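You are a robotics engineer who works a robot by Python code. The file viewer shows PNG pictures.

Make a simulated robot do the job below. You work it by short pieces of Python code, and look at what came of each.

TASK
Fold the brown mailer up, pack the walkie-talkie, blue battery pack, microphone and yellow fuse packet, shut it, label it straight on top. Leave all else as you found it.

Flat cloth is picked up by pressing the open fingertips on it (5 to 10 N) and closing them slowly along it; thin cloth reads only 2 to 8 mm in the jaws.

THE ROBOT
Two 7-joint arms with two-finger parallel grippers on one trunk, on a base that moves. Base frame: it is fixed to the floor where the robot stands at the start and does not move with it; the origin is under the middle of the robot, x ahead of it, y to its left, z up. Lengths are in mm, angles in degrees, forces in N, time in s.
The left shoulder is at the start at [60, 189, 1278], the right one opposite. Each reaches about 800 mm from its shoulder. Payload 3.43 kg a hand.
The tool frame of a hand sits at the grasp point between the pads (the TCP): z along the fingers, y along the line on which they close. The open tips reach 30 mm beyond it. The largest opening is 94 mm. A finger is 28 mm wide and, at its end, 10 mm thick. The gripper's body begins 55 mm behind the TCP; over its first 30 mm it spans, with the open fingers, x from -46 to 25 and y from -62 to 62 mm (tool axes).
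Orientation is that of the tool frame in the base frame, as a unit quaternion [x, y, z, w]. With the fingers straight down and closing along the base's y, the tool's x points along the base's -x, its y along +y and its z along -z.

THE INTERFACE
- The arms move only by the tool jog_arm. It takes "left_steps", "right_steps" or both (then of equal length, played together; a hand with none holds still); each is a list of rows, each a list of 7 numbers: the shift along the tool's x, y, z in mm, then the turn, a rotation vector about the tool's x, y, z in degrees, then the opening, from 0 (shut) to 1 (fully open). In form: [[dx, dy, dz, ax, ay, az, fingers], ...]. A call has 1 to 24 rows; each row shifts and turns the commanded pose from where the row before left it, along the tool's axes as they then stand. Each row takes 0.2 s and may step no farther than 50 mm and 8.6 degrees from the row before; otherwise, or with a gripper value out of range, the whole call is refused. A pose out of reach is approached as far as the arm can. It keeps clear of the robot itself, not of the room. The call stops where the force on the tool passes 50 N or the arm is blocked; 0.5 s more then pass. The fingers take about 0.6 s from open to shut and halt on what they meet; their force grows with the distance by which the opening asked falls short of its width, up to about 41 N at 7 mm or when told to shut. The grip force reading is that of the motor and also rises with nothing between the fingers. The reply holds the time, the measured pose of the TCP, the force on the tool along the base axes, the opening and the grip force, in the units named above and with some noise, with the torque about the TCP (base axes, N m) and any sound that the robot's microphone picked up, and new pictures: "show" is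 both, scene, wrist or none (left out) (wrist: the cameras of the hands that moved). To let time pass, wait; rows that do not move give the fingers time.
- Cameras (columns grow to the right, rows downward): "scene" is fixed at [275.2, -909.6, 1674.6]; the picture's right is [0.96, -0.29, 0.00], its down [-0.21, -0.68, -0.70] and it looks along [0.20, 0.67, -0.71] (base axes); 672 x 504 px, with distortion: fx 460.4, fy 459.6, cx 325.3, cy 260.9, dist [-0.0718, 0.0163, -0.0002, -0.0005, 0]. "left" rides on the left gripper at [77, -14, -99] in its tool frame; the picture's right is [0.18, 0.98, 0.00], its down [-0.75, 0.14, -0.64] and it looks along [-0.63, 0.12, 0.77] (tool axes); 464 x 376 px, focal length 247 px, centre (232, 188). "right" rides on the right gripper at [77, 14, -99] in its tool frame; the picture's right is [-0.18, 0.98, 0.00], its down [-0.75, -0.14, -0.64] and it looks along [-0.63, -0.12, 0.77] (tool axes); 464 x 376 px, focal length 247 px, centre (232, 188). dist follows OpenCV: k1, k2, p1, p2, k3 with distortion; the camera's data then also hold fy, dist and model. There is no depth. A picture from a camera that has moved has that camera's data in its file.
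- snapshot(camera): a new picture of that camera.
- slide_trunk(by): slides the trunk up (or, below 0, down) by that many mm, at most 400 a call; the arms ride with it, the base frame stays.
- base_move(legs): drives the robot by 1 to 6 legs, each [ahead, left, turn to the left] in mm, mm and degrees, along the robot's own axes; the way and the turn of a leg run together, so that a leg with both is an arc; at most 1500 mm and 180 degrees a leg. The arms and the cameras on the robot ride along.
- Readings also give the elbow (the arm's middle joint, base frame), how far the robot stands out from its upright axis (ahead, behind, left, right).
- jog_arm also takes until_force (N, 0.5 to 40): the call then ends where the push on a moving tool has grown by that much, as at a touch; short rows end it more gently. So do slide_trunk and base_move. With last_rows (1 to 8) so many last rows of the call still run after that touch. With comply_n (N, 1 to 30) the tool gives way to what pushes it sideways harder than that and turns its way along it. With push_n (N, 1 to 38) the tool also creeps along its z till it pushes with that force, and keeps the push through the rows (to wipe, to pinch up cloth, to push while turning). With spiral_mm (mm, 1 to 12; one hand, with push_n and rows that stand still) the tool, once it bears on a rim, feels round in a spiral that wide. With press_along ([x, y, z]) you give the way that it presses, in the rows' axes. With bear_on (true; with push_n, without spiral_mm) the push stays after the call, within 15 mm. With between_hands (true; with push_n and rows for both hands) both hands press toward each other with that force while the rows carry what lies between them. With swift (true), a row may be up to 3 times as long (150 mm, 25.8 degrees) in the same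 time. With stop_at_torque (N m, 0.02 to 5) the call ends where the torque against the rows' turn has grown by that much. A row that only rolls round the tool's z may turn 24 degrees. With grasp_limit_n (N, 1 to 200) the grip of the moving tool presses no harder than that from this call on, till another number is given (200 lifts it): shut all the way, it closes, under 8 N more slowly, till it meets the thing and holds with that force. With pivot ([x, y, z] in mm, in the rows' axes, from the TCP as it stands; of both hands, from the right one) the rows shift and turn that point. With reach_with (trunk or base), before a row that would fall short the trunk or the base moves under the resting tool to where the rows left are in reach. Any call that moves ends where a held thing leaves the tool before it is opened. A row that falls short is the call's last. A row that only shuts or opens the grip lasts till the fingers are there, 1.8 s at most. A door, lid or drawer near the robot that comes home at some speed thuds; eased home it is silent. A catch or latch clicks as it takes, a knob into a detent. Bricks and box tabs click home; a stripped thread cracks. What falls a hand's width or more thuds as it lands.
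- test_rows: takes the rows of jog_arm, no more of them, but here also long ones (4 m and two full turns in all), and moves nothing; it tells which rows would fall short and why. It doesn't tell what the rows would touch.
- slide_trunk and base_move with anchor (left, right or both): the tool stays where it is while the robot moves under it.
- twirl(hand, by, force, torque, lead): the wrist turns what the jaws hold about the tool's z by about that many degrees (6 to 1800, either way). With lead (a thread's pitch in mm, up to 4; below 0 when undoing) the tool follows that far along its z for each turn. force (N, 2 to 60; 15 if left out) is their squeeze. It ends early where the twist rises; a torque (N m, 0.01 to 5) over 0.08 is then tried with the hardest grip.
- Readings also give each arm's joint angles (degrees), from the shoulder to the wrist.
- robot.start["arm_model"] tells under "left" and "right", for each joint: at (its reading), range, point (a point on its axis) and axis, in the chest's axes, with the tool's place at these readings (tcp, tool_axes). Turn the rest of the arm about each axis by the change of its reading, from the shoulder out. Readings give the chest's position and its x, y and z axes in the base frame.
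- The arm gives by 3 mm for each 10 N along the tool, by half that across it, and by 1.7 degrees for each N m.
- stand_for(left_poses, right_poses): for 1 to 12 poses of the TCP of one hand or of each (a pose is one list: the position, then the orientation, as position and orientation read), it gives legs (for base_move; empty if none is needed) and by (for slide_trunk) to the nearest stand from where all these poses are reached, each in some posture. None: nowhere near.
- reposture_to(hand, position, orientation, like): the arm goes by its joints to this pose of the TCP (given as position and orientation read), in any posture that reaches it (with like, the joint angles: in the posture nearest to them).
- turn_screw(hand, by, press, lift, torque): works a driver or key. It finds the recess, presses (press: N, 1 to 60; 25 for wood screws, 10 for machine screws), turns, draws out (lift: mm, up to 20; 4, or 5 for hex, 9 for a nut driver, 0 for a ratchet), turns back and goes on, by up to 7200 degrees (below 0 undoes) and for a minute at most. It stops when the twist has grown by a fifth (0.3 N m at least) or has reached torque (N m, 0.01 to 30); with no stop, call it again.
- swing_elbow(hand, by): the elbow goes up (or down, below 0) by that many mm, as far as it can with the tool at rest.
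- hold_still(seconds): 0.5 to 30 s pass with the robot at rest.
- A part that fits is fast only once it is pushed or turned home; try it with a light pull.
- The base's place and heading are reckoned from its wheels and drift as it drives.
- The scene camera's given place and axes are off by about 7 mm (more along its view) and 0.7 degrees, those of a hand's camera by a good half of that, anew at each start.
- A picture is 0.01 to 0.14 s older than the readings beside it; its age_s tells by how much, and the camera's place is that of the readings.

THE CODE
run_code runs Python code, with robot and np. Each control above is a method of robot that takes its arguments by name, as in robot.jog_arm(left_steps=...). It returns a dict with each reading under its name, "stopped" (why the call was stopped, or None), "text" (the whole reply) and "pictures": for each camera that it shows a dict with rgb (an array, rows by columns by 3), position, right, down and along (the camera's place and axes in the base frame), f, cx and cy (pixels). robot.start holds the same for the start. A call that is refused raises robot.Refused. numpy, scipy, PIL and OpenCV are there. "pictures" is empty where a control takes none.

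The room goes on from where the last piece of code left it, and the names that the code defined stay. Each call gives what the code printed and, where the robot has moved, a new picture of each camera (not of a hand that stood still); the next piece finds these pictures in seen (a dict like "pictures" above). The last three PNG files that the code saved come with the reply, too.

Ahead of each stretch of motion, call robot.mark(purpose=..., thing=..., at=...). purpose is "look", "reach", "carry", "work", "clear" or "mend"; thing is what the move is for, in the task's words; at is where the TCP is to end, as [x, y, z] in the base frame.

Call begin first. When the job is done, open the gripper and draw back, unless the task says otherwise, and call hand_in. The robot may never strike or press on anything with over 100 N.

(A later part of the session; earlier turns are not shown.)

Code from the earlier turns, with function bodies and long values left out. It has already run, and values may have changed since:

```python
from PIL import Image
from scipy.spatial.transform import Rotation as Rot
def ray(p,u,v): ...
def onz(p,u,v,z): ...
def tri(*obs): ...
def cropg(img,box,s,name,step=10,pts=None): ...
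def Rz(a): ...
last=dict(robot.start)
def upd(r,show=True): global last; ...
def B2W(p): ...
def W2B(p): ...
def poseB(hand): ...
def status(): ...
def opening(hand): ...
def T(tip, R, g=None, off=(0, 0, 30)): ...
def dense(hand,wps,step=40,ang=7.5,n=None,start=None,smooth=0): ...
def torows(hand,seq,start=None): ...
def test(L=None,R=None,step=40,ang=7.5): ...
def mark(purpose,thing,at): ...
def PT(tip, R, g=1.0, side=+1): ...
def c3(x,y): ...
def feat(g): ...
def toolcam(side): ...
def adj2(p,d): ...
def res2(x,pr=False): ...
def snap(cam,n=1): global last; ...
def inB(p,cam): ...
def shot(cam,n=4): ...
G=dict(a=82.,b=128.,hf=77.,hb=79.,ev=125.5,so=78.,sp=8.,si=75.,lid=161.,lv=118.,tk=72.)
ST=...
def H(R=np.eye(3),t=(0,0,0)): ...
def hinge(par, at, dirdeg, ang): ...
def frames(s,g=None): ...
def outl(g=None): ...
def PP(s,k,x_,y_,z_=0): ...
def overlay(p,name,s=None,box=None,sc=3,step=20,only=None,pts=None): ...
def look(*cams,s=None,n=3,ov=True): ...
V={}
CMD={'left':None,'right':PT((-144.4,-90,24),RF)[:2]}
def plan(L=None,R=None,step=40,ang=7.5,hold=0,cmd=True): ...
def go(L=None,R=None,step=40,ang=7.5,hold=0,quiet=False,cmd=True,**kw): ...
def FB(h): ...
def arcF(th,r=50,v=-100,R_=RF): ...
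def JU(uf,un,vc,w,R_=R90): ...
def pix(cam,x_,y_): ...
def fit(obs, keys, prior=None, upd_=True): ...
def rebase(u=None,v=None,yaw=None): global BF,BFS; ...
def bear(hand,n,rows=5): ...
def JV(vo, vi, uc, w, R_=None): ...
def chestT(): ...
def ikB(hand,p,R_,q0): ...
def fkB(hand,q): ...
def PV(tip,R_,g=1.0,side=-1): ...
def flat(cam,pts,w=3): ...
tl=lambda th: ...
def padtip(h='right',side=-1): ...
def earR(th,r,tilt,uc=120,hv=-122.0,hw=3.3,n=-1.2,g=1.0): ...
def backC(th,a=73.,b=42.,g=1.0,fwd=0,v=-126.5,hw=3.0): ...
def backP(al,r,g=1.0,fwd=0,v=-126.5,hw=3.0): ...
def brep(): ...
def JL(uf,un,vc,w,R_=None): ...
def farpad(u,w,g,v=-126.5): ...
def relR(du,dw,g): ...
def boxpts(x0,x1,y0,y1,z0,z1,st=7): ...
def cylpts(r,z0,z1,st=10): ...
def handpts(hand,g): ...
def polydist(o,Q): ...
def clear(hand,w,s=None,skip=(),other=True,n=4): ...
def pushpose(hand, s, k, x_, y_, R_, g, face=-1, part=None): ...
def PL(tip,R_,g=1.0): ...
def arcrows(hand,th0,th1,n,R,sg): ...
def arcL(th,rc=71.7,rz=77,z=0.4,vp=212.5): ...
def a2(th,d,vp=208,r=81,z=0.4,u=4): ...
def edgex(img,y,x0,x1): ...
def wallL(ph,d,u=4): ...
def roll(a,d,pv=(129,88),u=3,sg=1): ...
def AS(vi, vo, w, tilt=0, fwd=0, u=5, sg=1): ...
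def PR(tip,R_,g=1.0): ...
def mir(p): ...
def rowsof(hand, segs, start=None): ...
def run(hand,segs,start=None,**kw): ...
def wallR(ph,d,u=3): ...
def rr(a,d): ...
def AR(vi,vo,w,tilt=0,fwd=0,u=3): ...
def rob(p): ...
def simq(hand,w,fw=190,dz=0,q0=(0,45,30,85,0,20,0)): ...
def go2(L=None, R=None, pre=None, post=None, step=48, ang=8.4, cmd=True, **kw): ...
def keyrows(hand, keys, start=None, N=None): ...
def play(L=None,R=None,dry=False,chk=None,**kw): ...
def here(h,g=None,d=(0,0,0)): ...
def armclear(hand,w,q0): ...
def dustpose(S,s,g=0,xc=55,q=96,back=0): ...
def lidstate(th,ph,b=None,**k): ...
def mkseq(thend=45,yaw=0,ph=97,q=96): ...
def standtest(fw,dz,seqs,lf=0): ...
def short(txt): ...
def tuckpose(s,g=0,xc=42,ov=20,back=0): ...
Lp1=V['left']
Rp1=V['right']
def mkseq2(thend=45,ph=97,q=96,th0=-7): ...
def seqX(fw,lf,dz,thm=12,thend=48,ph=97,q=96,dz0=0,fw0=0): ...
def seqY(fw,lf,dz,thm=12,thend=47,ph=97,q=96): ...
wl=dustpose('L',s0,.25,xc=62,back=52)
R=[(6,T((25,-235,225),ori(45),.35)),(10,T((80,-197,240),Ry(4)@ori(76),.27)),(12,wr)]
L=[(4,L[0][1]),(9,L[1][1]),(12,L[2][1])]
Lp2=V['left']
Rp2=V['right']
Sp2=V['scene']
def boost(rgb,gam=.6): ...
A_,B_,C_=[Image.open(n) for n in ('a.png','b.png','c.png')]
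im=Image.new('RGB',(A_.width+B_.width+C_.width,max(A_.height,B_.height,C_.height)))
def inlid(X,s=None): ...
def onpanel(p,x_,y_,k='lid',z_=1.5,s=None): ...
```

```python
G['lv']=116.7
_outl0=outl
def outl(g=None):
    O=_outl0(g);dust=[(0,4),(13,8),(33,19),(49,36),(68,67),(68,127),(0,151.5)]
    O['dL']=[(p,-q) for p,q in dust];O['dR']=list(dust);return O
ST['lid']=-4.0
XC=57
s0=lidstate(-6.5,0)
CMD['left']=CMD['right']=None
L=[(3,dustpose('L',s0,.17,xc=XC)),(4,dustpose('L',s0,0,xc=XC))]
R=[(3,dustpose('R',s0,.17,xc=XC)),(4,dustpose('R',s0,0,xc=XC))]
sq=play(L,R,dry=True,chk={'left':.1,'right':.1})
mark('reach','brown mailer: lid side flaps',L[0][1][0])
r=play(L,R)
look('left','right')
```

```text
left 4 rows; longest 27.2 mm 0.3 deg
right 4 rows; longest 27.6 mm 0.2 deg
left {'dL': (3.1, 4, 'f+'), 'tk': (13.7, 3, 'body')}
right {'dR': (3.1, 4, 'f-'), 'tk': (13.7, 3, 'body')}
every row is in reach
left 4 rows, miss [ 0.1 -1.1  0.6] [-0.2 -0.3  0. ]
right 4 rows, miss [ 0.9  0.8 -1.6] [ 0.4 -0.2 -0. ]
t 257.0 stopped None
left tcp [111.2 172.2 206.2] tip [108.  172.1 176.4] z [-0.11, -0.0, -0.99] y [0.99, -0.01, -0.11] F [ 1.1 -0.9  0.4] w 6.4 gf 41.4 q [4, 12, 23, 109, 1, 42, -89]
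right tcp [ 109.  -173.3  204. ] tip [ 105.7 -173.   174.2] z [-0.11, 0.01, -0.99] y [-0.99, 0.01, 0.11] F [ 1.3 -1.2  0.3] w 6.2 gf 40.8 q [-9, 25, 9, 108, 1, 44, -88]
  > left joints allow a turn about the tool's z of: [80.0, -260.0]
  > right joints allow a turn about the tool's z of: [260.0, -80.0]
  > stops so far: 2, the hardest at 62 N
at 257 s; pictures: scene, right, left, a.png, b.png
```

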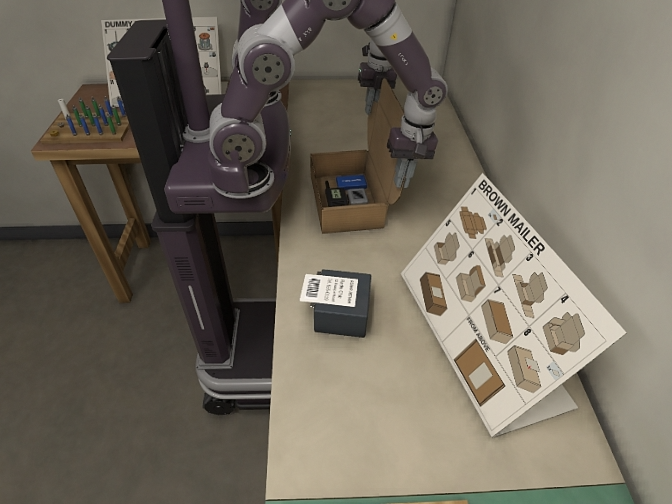

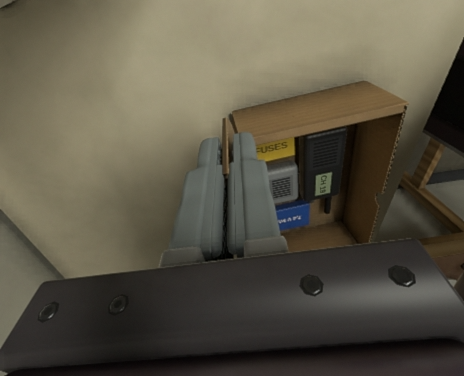

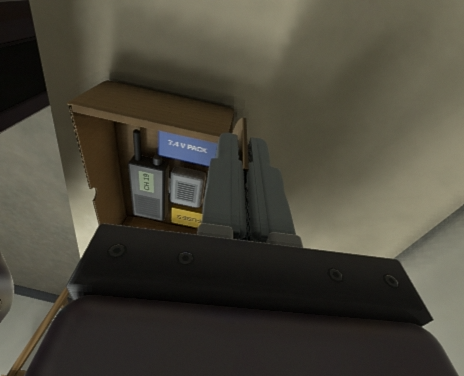

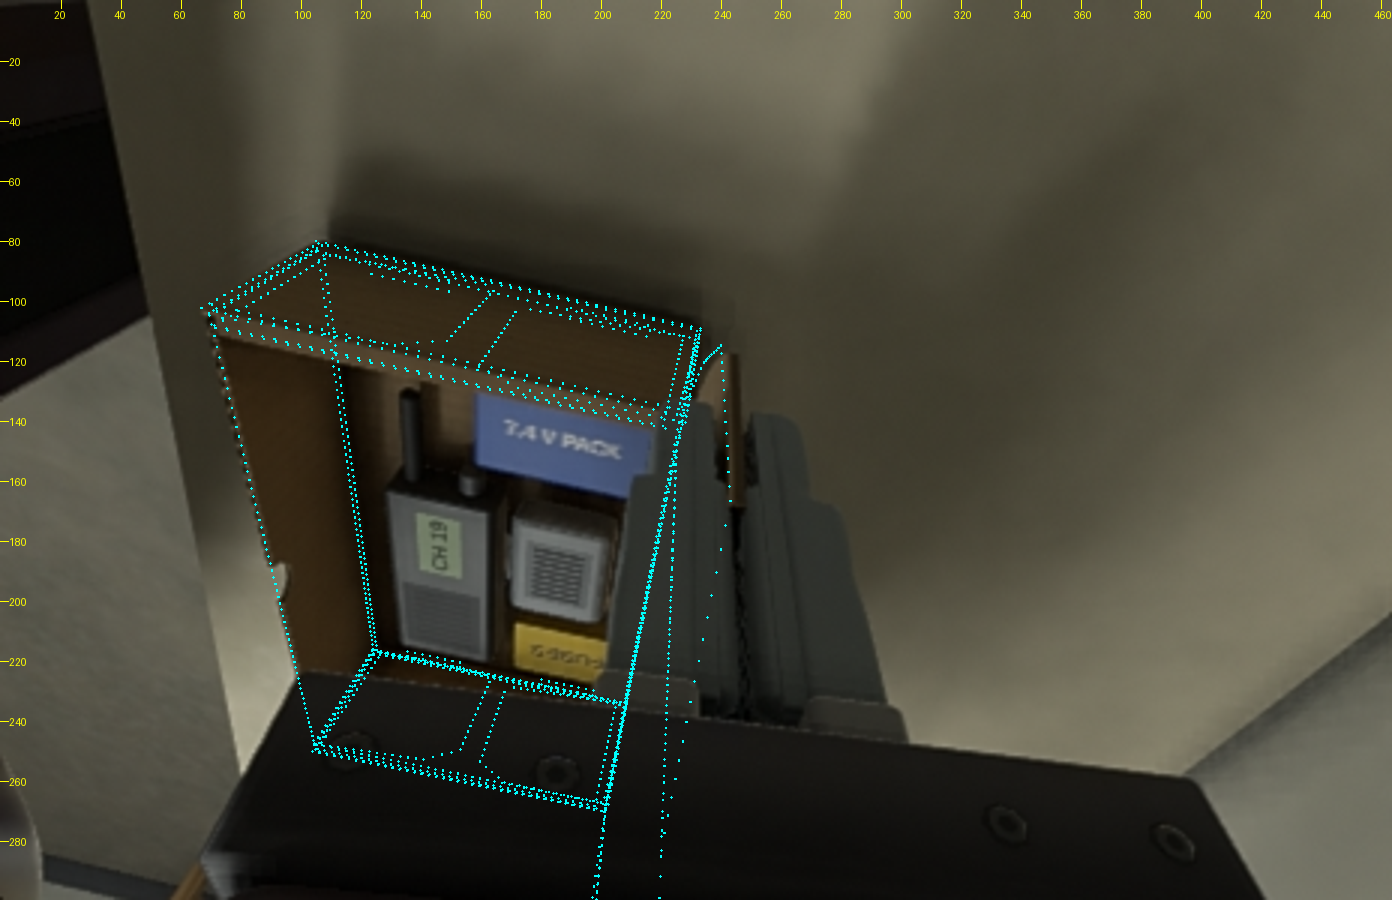

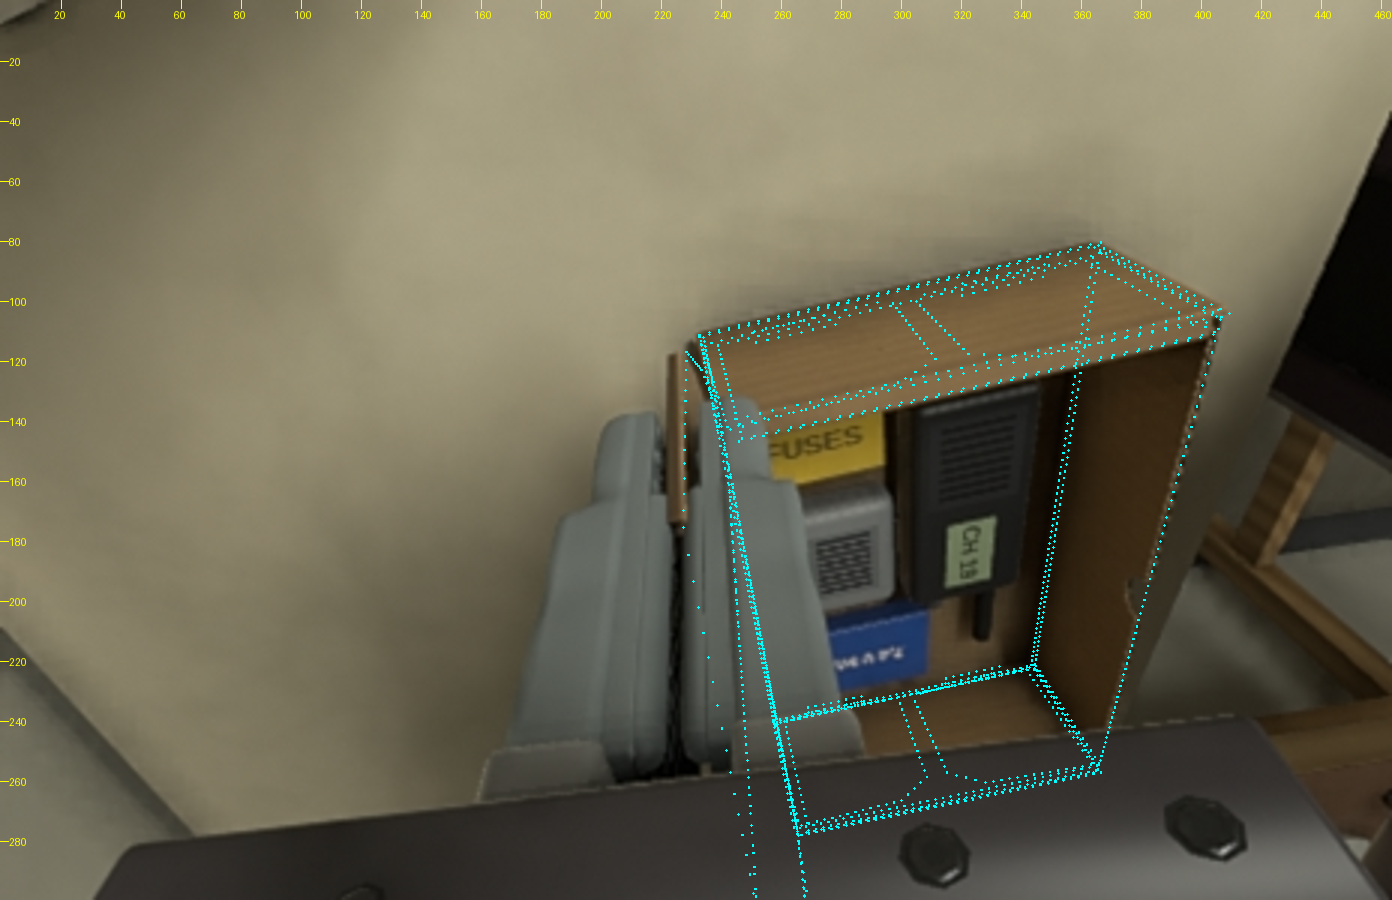

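```python
PH=98;THM=14
phs=np.r_[4,np.linspace(11,PH,13),PH,PH]
ths=np.interp(np.arange(1,17),[0,3,8,16],[-6.5,-6.5,-2,THM])
L=[(i+1,dustpose('L',lidstate(t,p),0,xc=XC)) for i,(t,p) in enumerate(zip(ths,phs))]
R=[(i+1,dustpose('R',lidstate(t,p),0,xc=XC)) for i,(t,p) in enumerate(zip(ths,phs))]
for i in (3,7,10,13,15):
    s=lidstate(ths[i],phs[i]);print(i+1,round(ths[i],1),round(phs[i]),clear('left',L[i][1],s,skip=('dL',),other=R[i][1],n=3))
pl={h:keyrows(h,w,N=16)[0] for h,w in (('left',L),('right',R))}
print(np.abs(np.array(pl['left'])).max(0), np.linalg.norm(np.array(pl['left'])[:,3:6],axis=1).max())
print(robot.test_rows(left_steps=pl['left'],right_steps=pl['right'])['text'])
def seqZ(fw,lf,dz,thend=47):
    d=Rz(-6.3)@np.array([fw,lf,dz]);out={}
    for h,S in (('left','L'),('right','R')):
        a=[dustpose(S,lidstate(*x),xc=XC) for x in [(-6.5,30),(0,65),(8,PH),(THM,PH)]]
        b=[dustpose(S,lidstate(t,PH),xc=XC) for t in np.linspace(THM,thend,9)]
        b+=[dustpose(S,lidstate(thend,PH),xc=XC+20,back=38)]
        out[h]=a+[(w[0]-d,w[1],0) for w in b]
    return out
for a in [(-260,0,0),(-290,0,0),(-320,0,0),(-290,0,-40),(-290,-30,0)]:
    print(a, short(standtest(0,0,seqZ(*a))))
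```

```text
4 -5.6 26 [(13.0, 'body', 'tk'), (20.8, 'body', 'lid'), (26.2, 'wrist', 'tk')]
8 -2.0 54 [(11.8, 'body', 'tk'), (20.5, 'body', 'lid'), (24.2, 'wrist', 'tk')]
11 4.0 76 [(10.6, 'body', 'tk'), (20.4, 'body', 'lid'), (21.3, 'wrist', 'tk')]
14 10.0 98 [(7.2, 'body', 'tk'), (17.4, 'wrist', 'tk'), (19.4, 'body', 'lid')]
16 14.0 98 [(7.2, 'body', 'tk'), (17.4, 'wrist', 'tk'), (19.4, 'body', 'lid')]
[ 4.3 10.1  2.1  1.1  2.   7.3  0. ] 7.5204495421383655
every row is in reach
(-260, 0, 0) every row is in reach
(-290, 0, 0) every row is in reach
(-320, 0, 0) every row is in reach
(-290, 0, -40) r: 14 [joint 2, 3 at its end  11.0 mm and 0.0 degrees]
(-290, -30, 0) every row is in reach
at 257 s; pictures: scene
```

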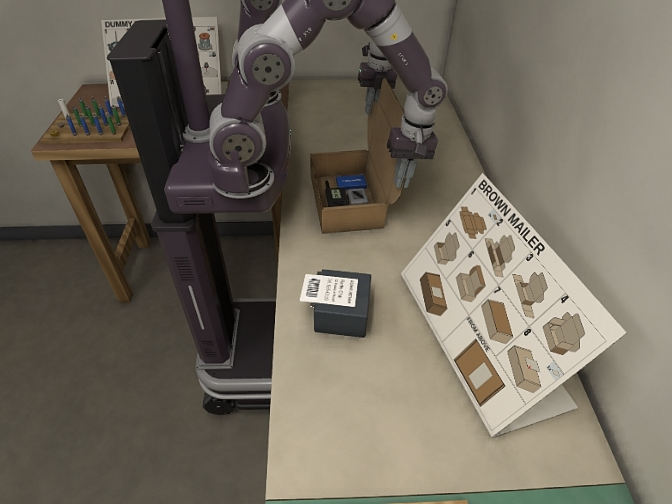

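```python
mark('work','brown mailer: lid side flaps',L[-1][1][0])
r=play(L,R)
ST.update(lidstate(THM,PH))
print(r['left_contact_torque'] if 'left_contact_torque' in r else [k for k in r if 'torq' in k])
look('left','right','scene')
```

```text
left 16 rows, miss [-1.2  1.5 -0.4] [-0.6 -0.2  0.1]
right 16 rows, miss [-0.6  0.8  1.5] [-0.1 -0.4  0.4]
t 260.6 stopped None
left tcp [  6.5 110.8 188.7] tip [ 13.9 110.5 159.6] z [0.24, -0.01, -0.97] y [-0.13, 0.99, -0.04] F [-1.   0.5  8.8] w 6.5 gf 40.9 q [-18, -18, 43, 134, -31, 10, 62]
right tcp [   5.2 -107.5  190.6] tip [  12.7 -107.5  161.5] z [0.25, -0.0, -0.97] y [0.14, 0.99, 0.03] F [ 0.7  2.4 -4.4] w 6.2 gf 40.7 q [-28, -6, 34, 130, -32, 10, 60]
  > left joints allow a turn about the tool's z of: [290.0, -110.0]
  > right joints allow a turn about the tool's z of: [120.0, -270.0]
  > stops so far: 2, the hardest at 62 N
['left_ft_torque', 'right_ft_torque']
at 261 s; pictures: scene, right, left, a.png, b.png, c.png
```

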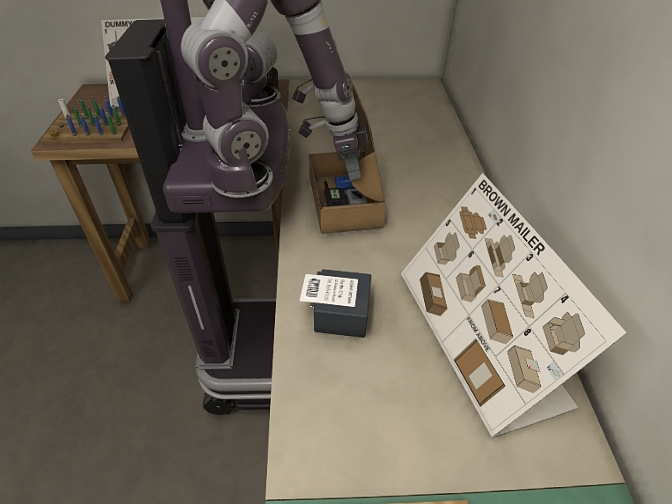

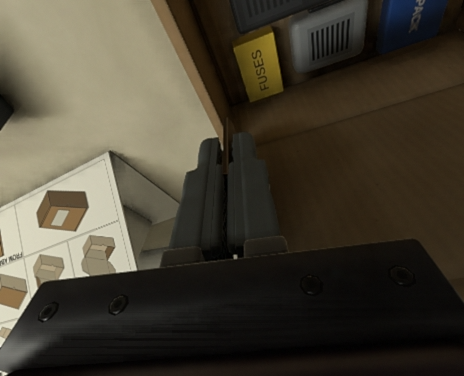

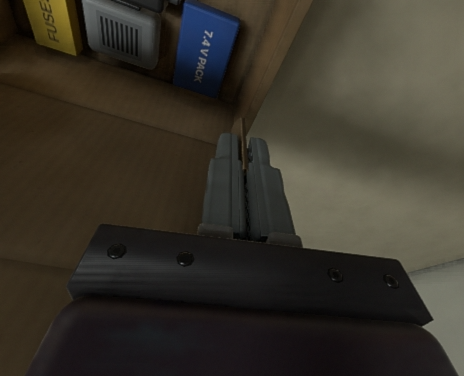

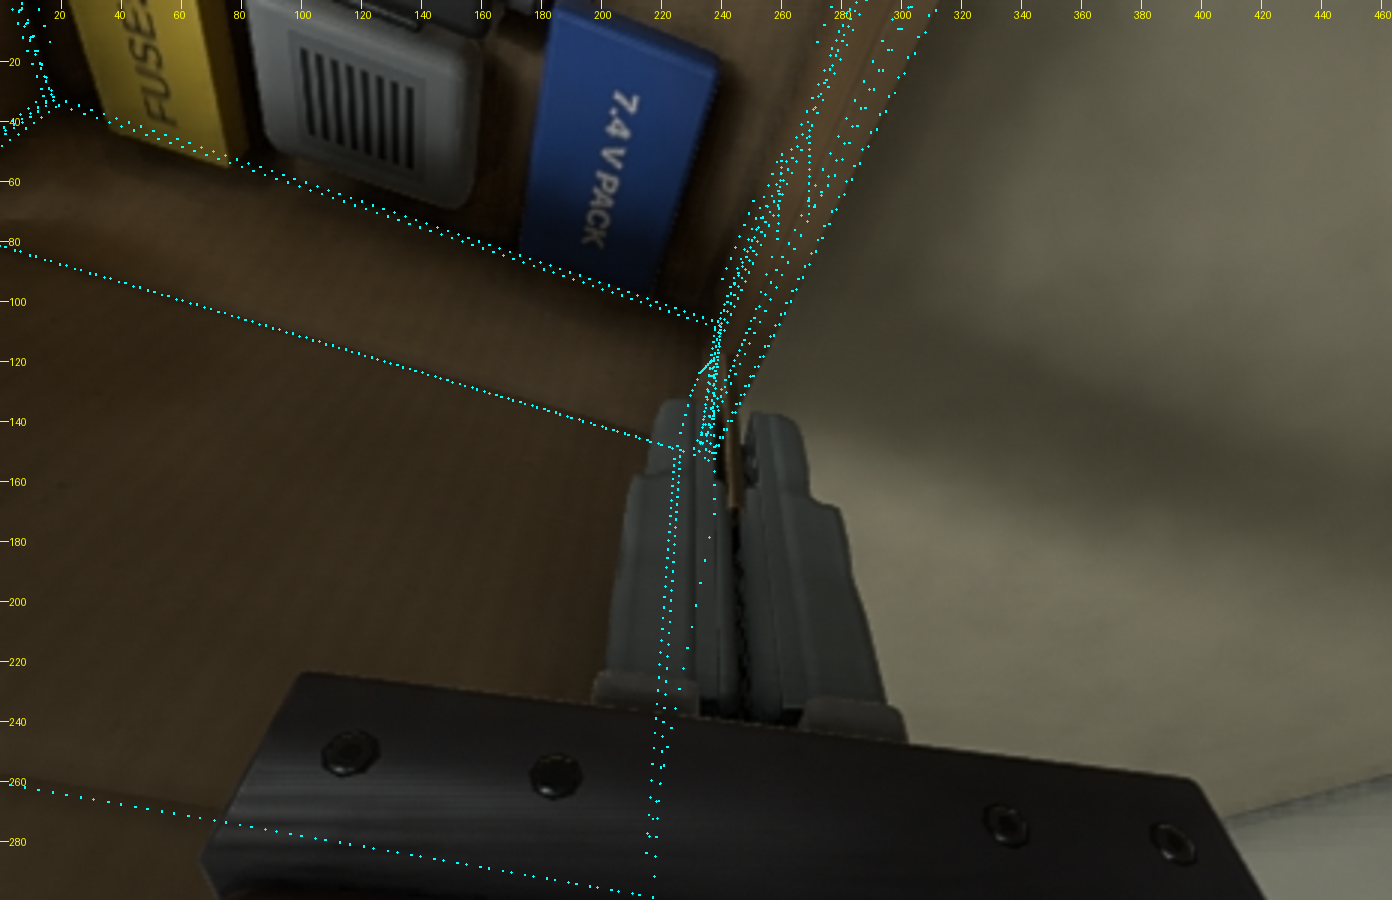

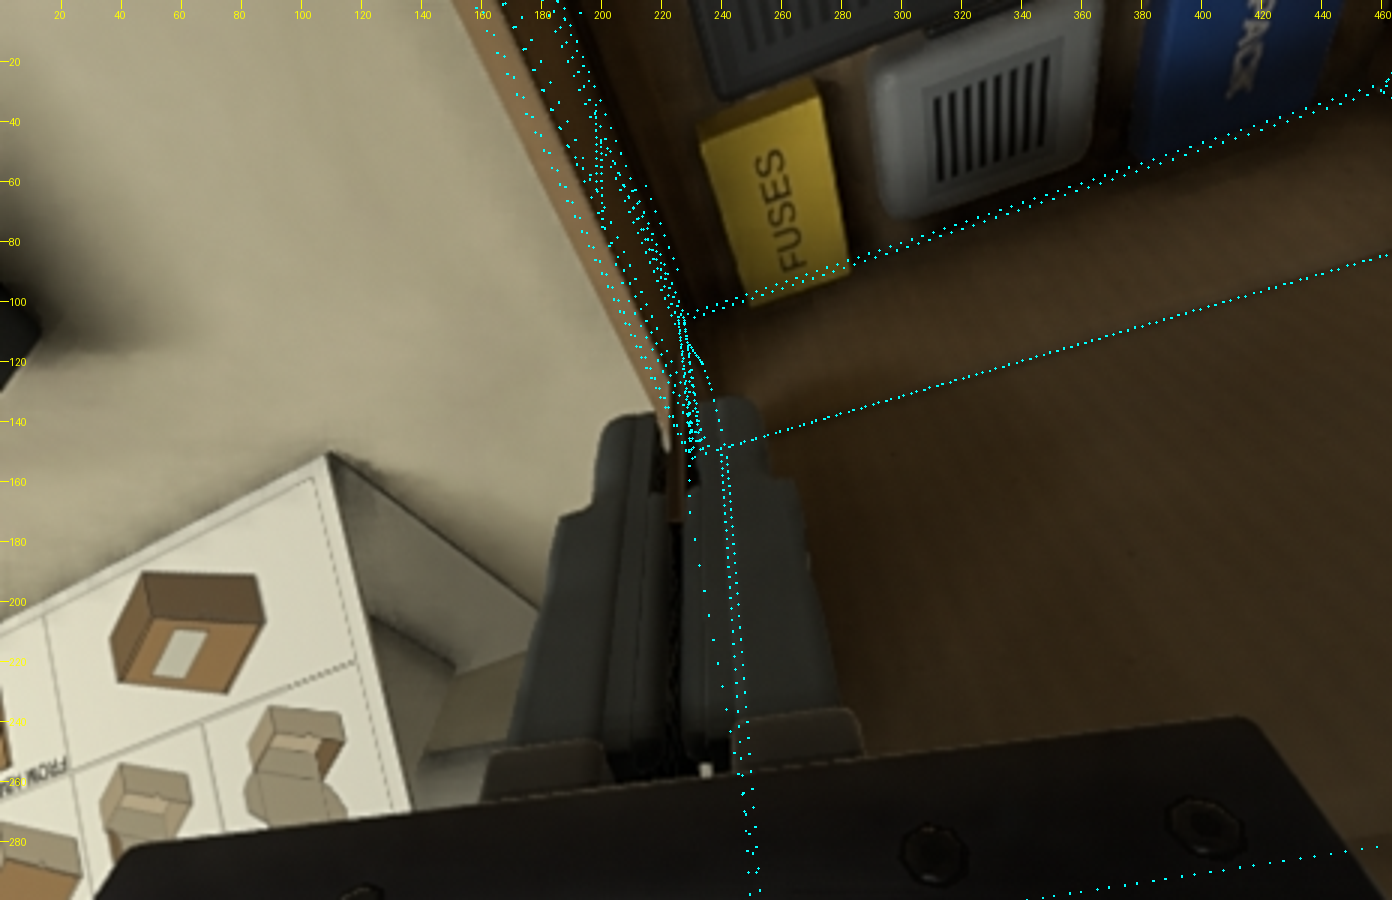

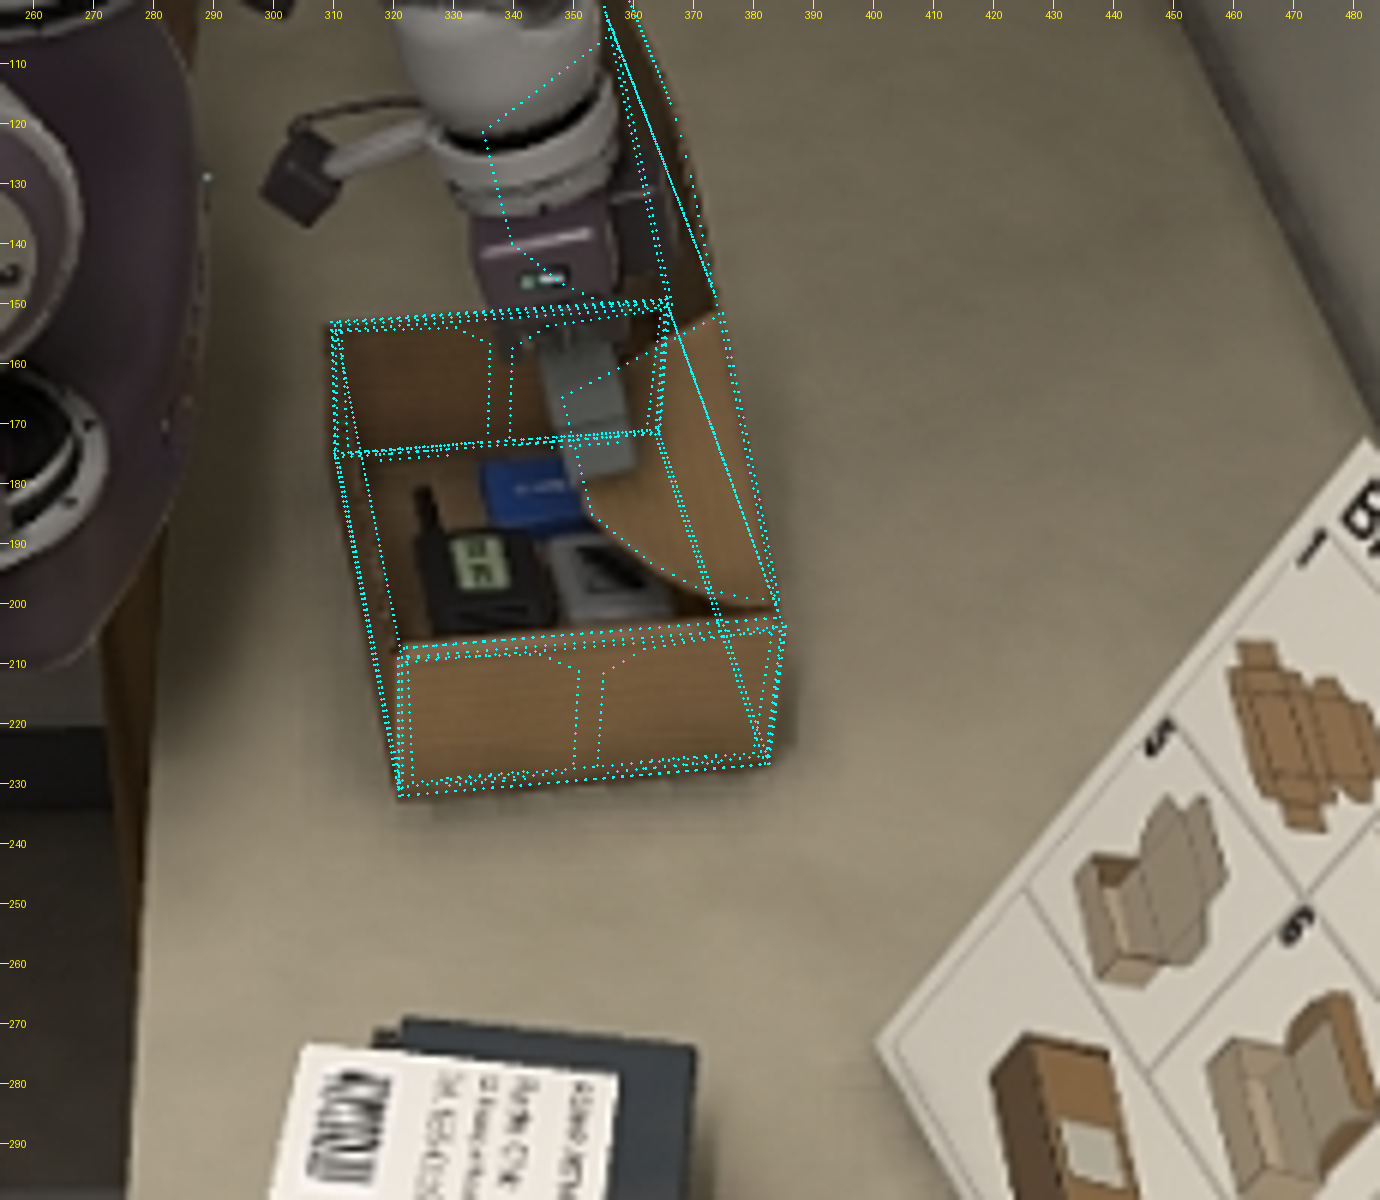

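```python
print([l for l in last['text'].split('\n') if l.startswith(('robot x','stands out','chest','trunk'))])
print(last['left_ft_torque'],last['right_ft_torque'])
Sp=V['scene']
for nm,(x_,y_),w_ in [('leg front',(127,301),-859),('leg back',(143,247),-859),('top corner',(33,152),-100),('top corner',(33,152),-50),('top corner',(33,152),0),('top edge',(130,151),-50),('wheel',(218,412),-859)]:
    X=onz(Sp,x_,y_,w_);print(nm,X,B2W(X))
cropg(boost(Sp['rgb'],.8),(0,0,340,440),3,'a.png',20)
p0=robot.start['pictures']['scene'];cropg(boost(p0['rgb'],.8),(0,0,340,440),3,'b.png',20)
```

```text
['trunk travel left (down, up): [-776.0, 214.0]', 'robot x, y, heading: [342.1, 112.0, -15.5]', 'stands out: [335.0, 259.0, 272.0, 277.0]', 'chest position: [342.6, 112.1, 1205.0]', 'chest axes: [[0.9628, -0.2701, 0.0003], [0.2701, 0.9628, -0.0004], [-0.0002, 0.0005, 1.0]]']
[0.02, -0.36, -0.08] [-0.11, 0.4, 0.15]
leg front [-916.5  463.9 -859. ] [-204.6  663.5   -0. ]
leg back [-889.1  828.9 -859. ] [-119.3 1019.4    0. ]
top corner [-1056.1   574.5  -100. ] [-324.7  795.   759. ]
top corner [-1008.5   487.6   -50. ] [-291.6  701.6  809. ]
top corner [-961.   400.7    0. ] [-258.6  608.2  859. ]
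top edge [-662.3  436.4  -50. ] [ 42.  595.8 809. ]
wheel [-480.4 -152.5 -859. ] [127.6 -14.6   0. ]
at 261 s; pictures: a.png, b.png
```

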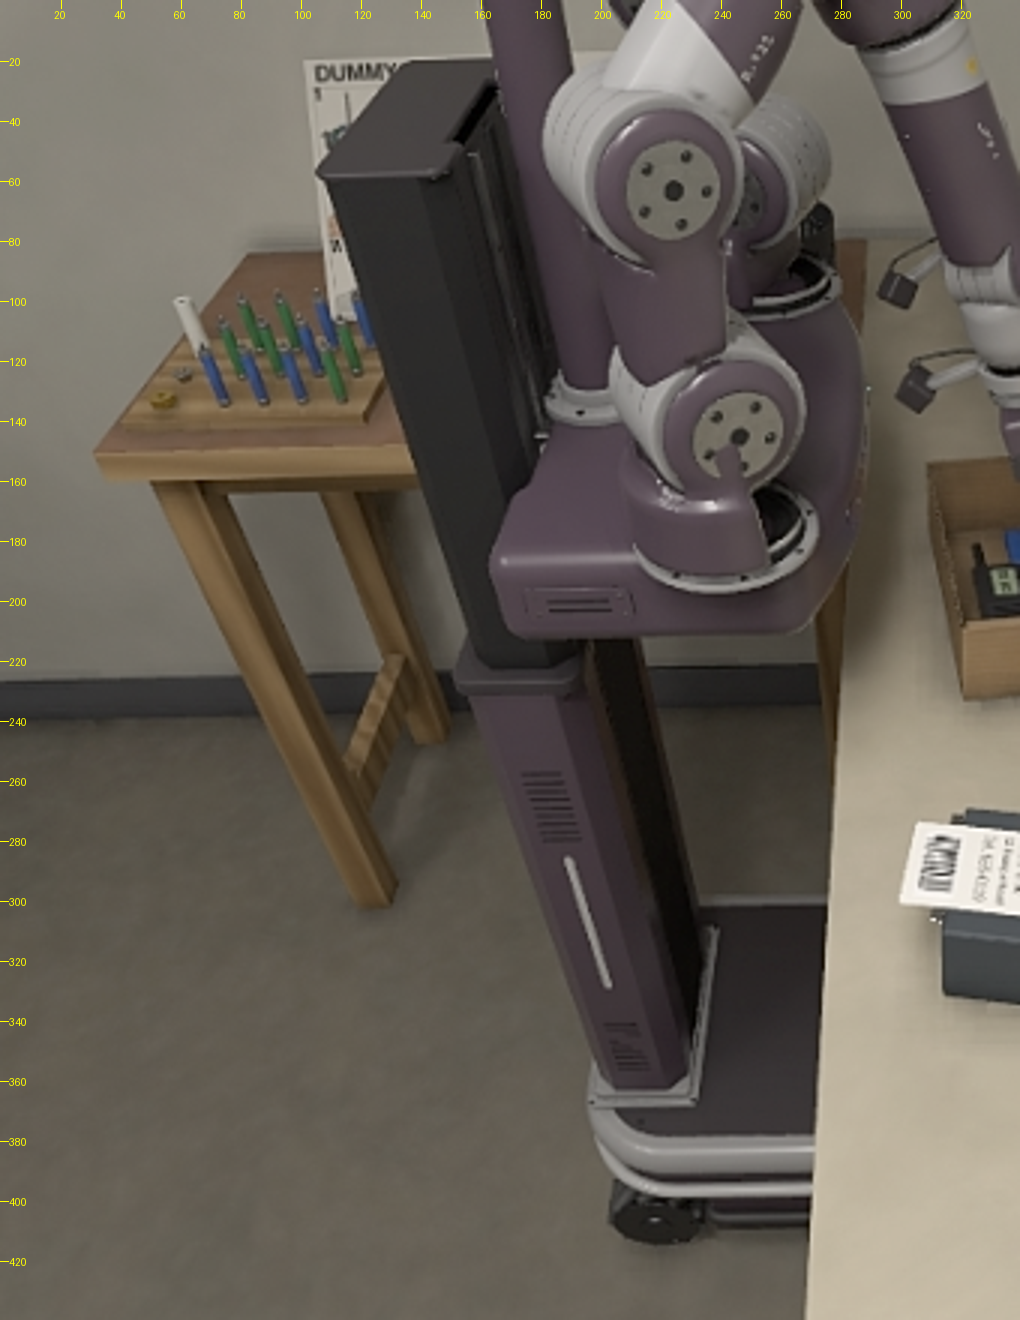

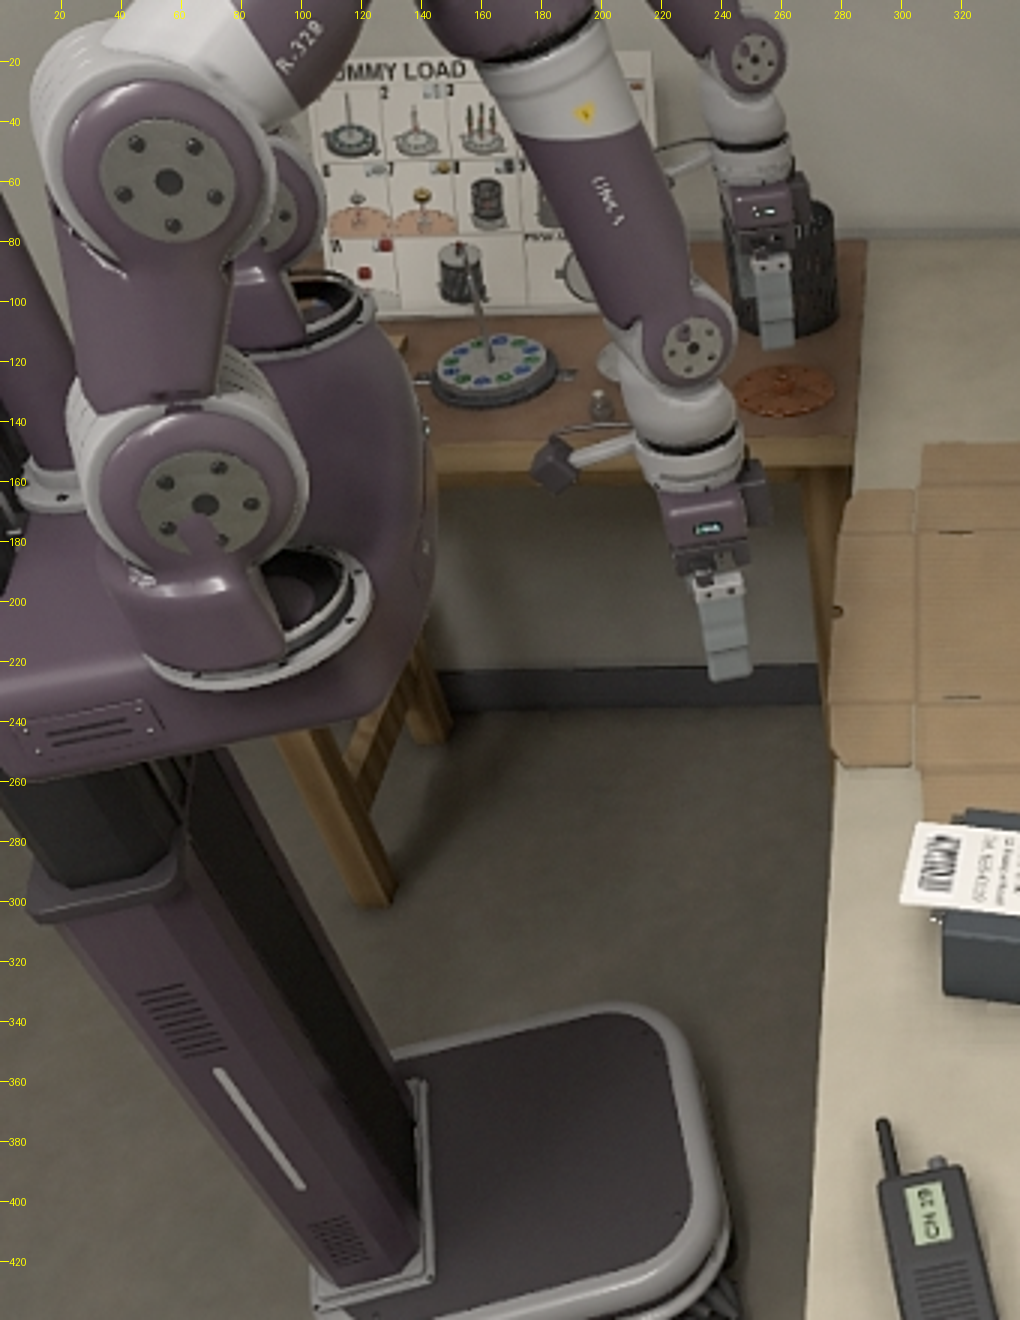

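```python
pre={h:poseB(h) for h in ('left','right')}
mark('work','brown mailer: lid',pre['left'][0])
r=upd(robot.base_move(legs=[[-295,-15,0]],anchor='both'))
for h in pre:
    p,R_=poseB(h);print(h,p-pre[h][0],np.degrees(Rot.from_matrix(R_@pre[h][1].T).as_rotvec()))
print([l for l in last['text'].split('\n') if l.startswith(('robot x','chest pos','trunk'))])
look('left','right','scene')
```

```text
t 266.8 stopped None
left tcp [ 16.7 106.4 190. ] tip [ 24.  106.1 160.9] z [0.24, -0.01, -0.97] y [-0.12, 0.99, -0.04] F [-4.2  0.1  7.8] w 6.5 gf 40.9 q [-5, 38, 12, 82, -4, 34, 22]
right tcp [  14.5 -112.   189.2] tip [  21.7 -112.   160.1] z [0.24, -0.0, -0.97] y [0.15, 0.99, 0.04] F [ 0.6  0.1 -2.1] w 6.0 gf 40.9 q [-14, 48, 4, 74, -3, 40, 17]
  > stops so far: 2, the hardest at 62 N
left [10.1 -4.4  1.3] [ 0.1  0.  -0.2]
right [ 9.2 -4.5 -1.4] [ 0.2  0.5 -0.5]
['trunk travel left (down, up): [-777.0, 213.0]', 'robot x, y, heading: [62.5, 169.7, -15.9]', 'chest position: [65.4, 173.8, 1204.1]']
at 267 s; pictures: scene, right, left, a.png, b.png, c.png
```

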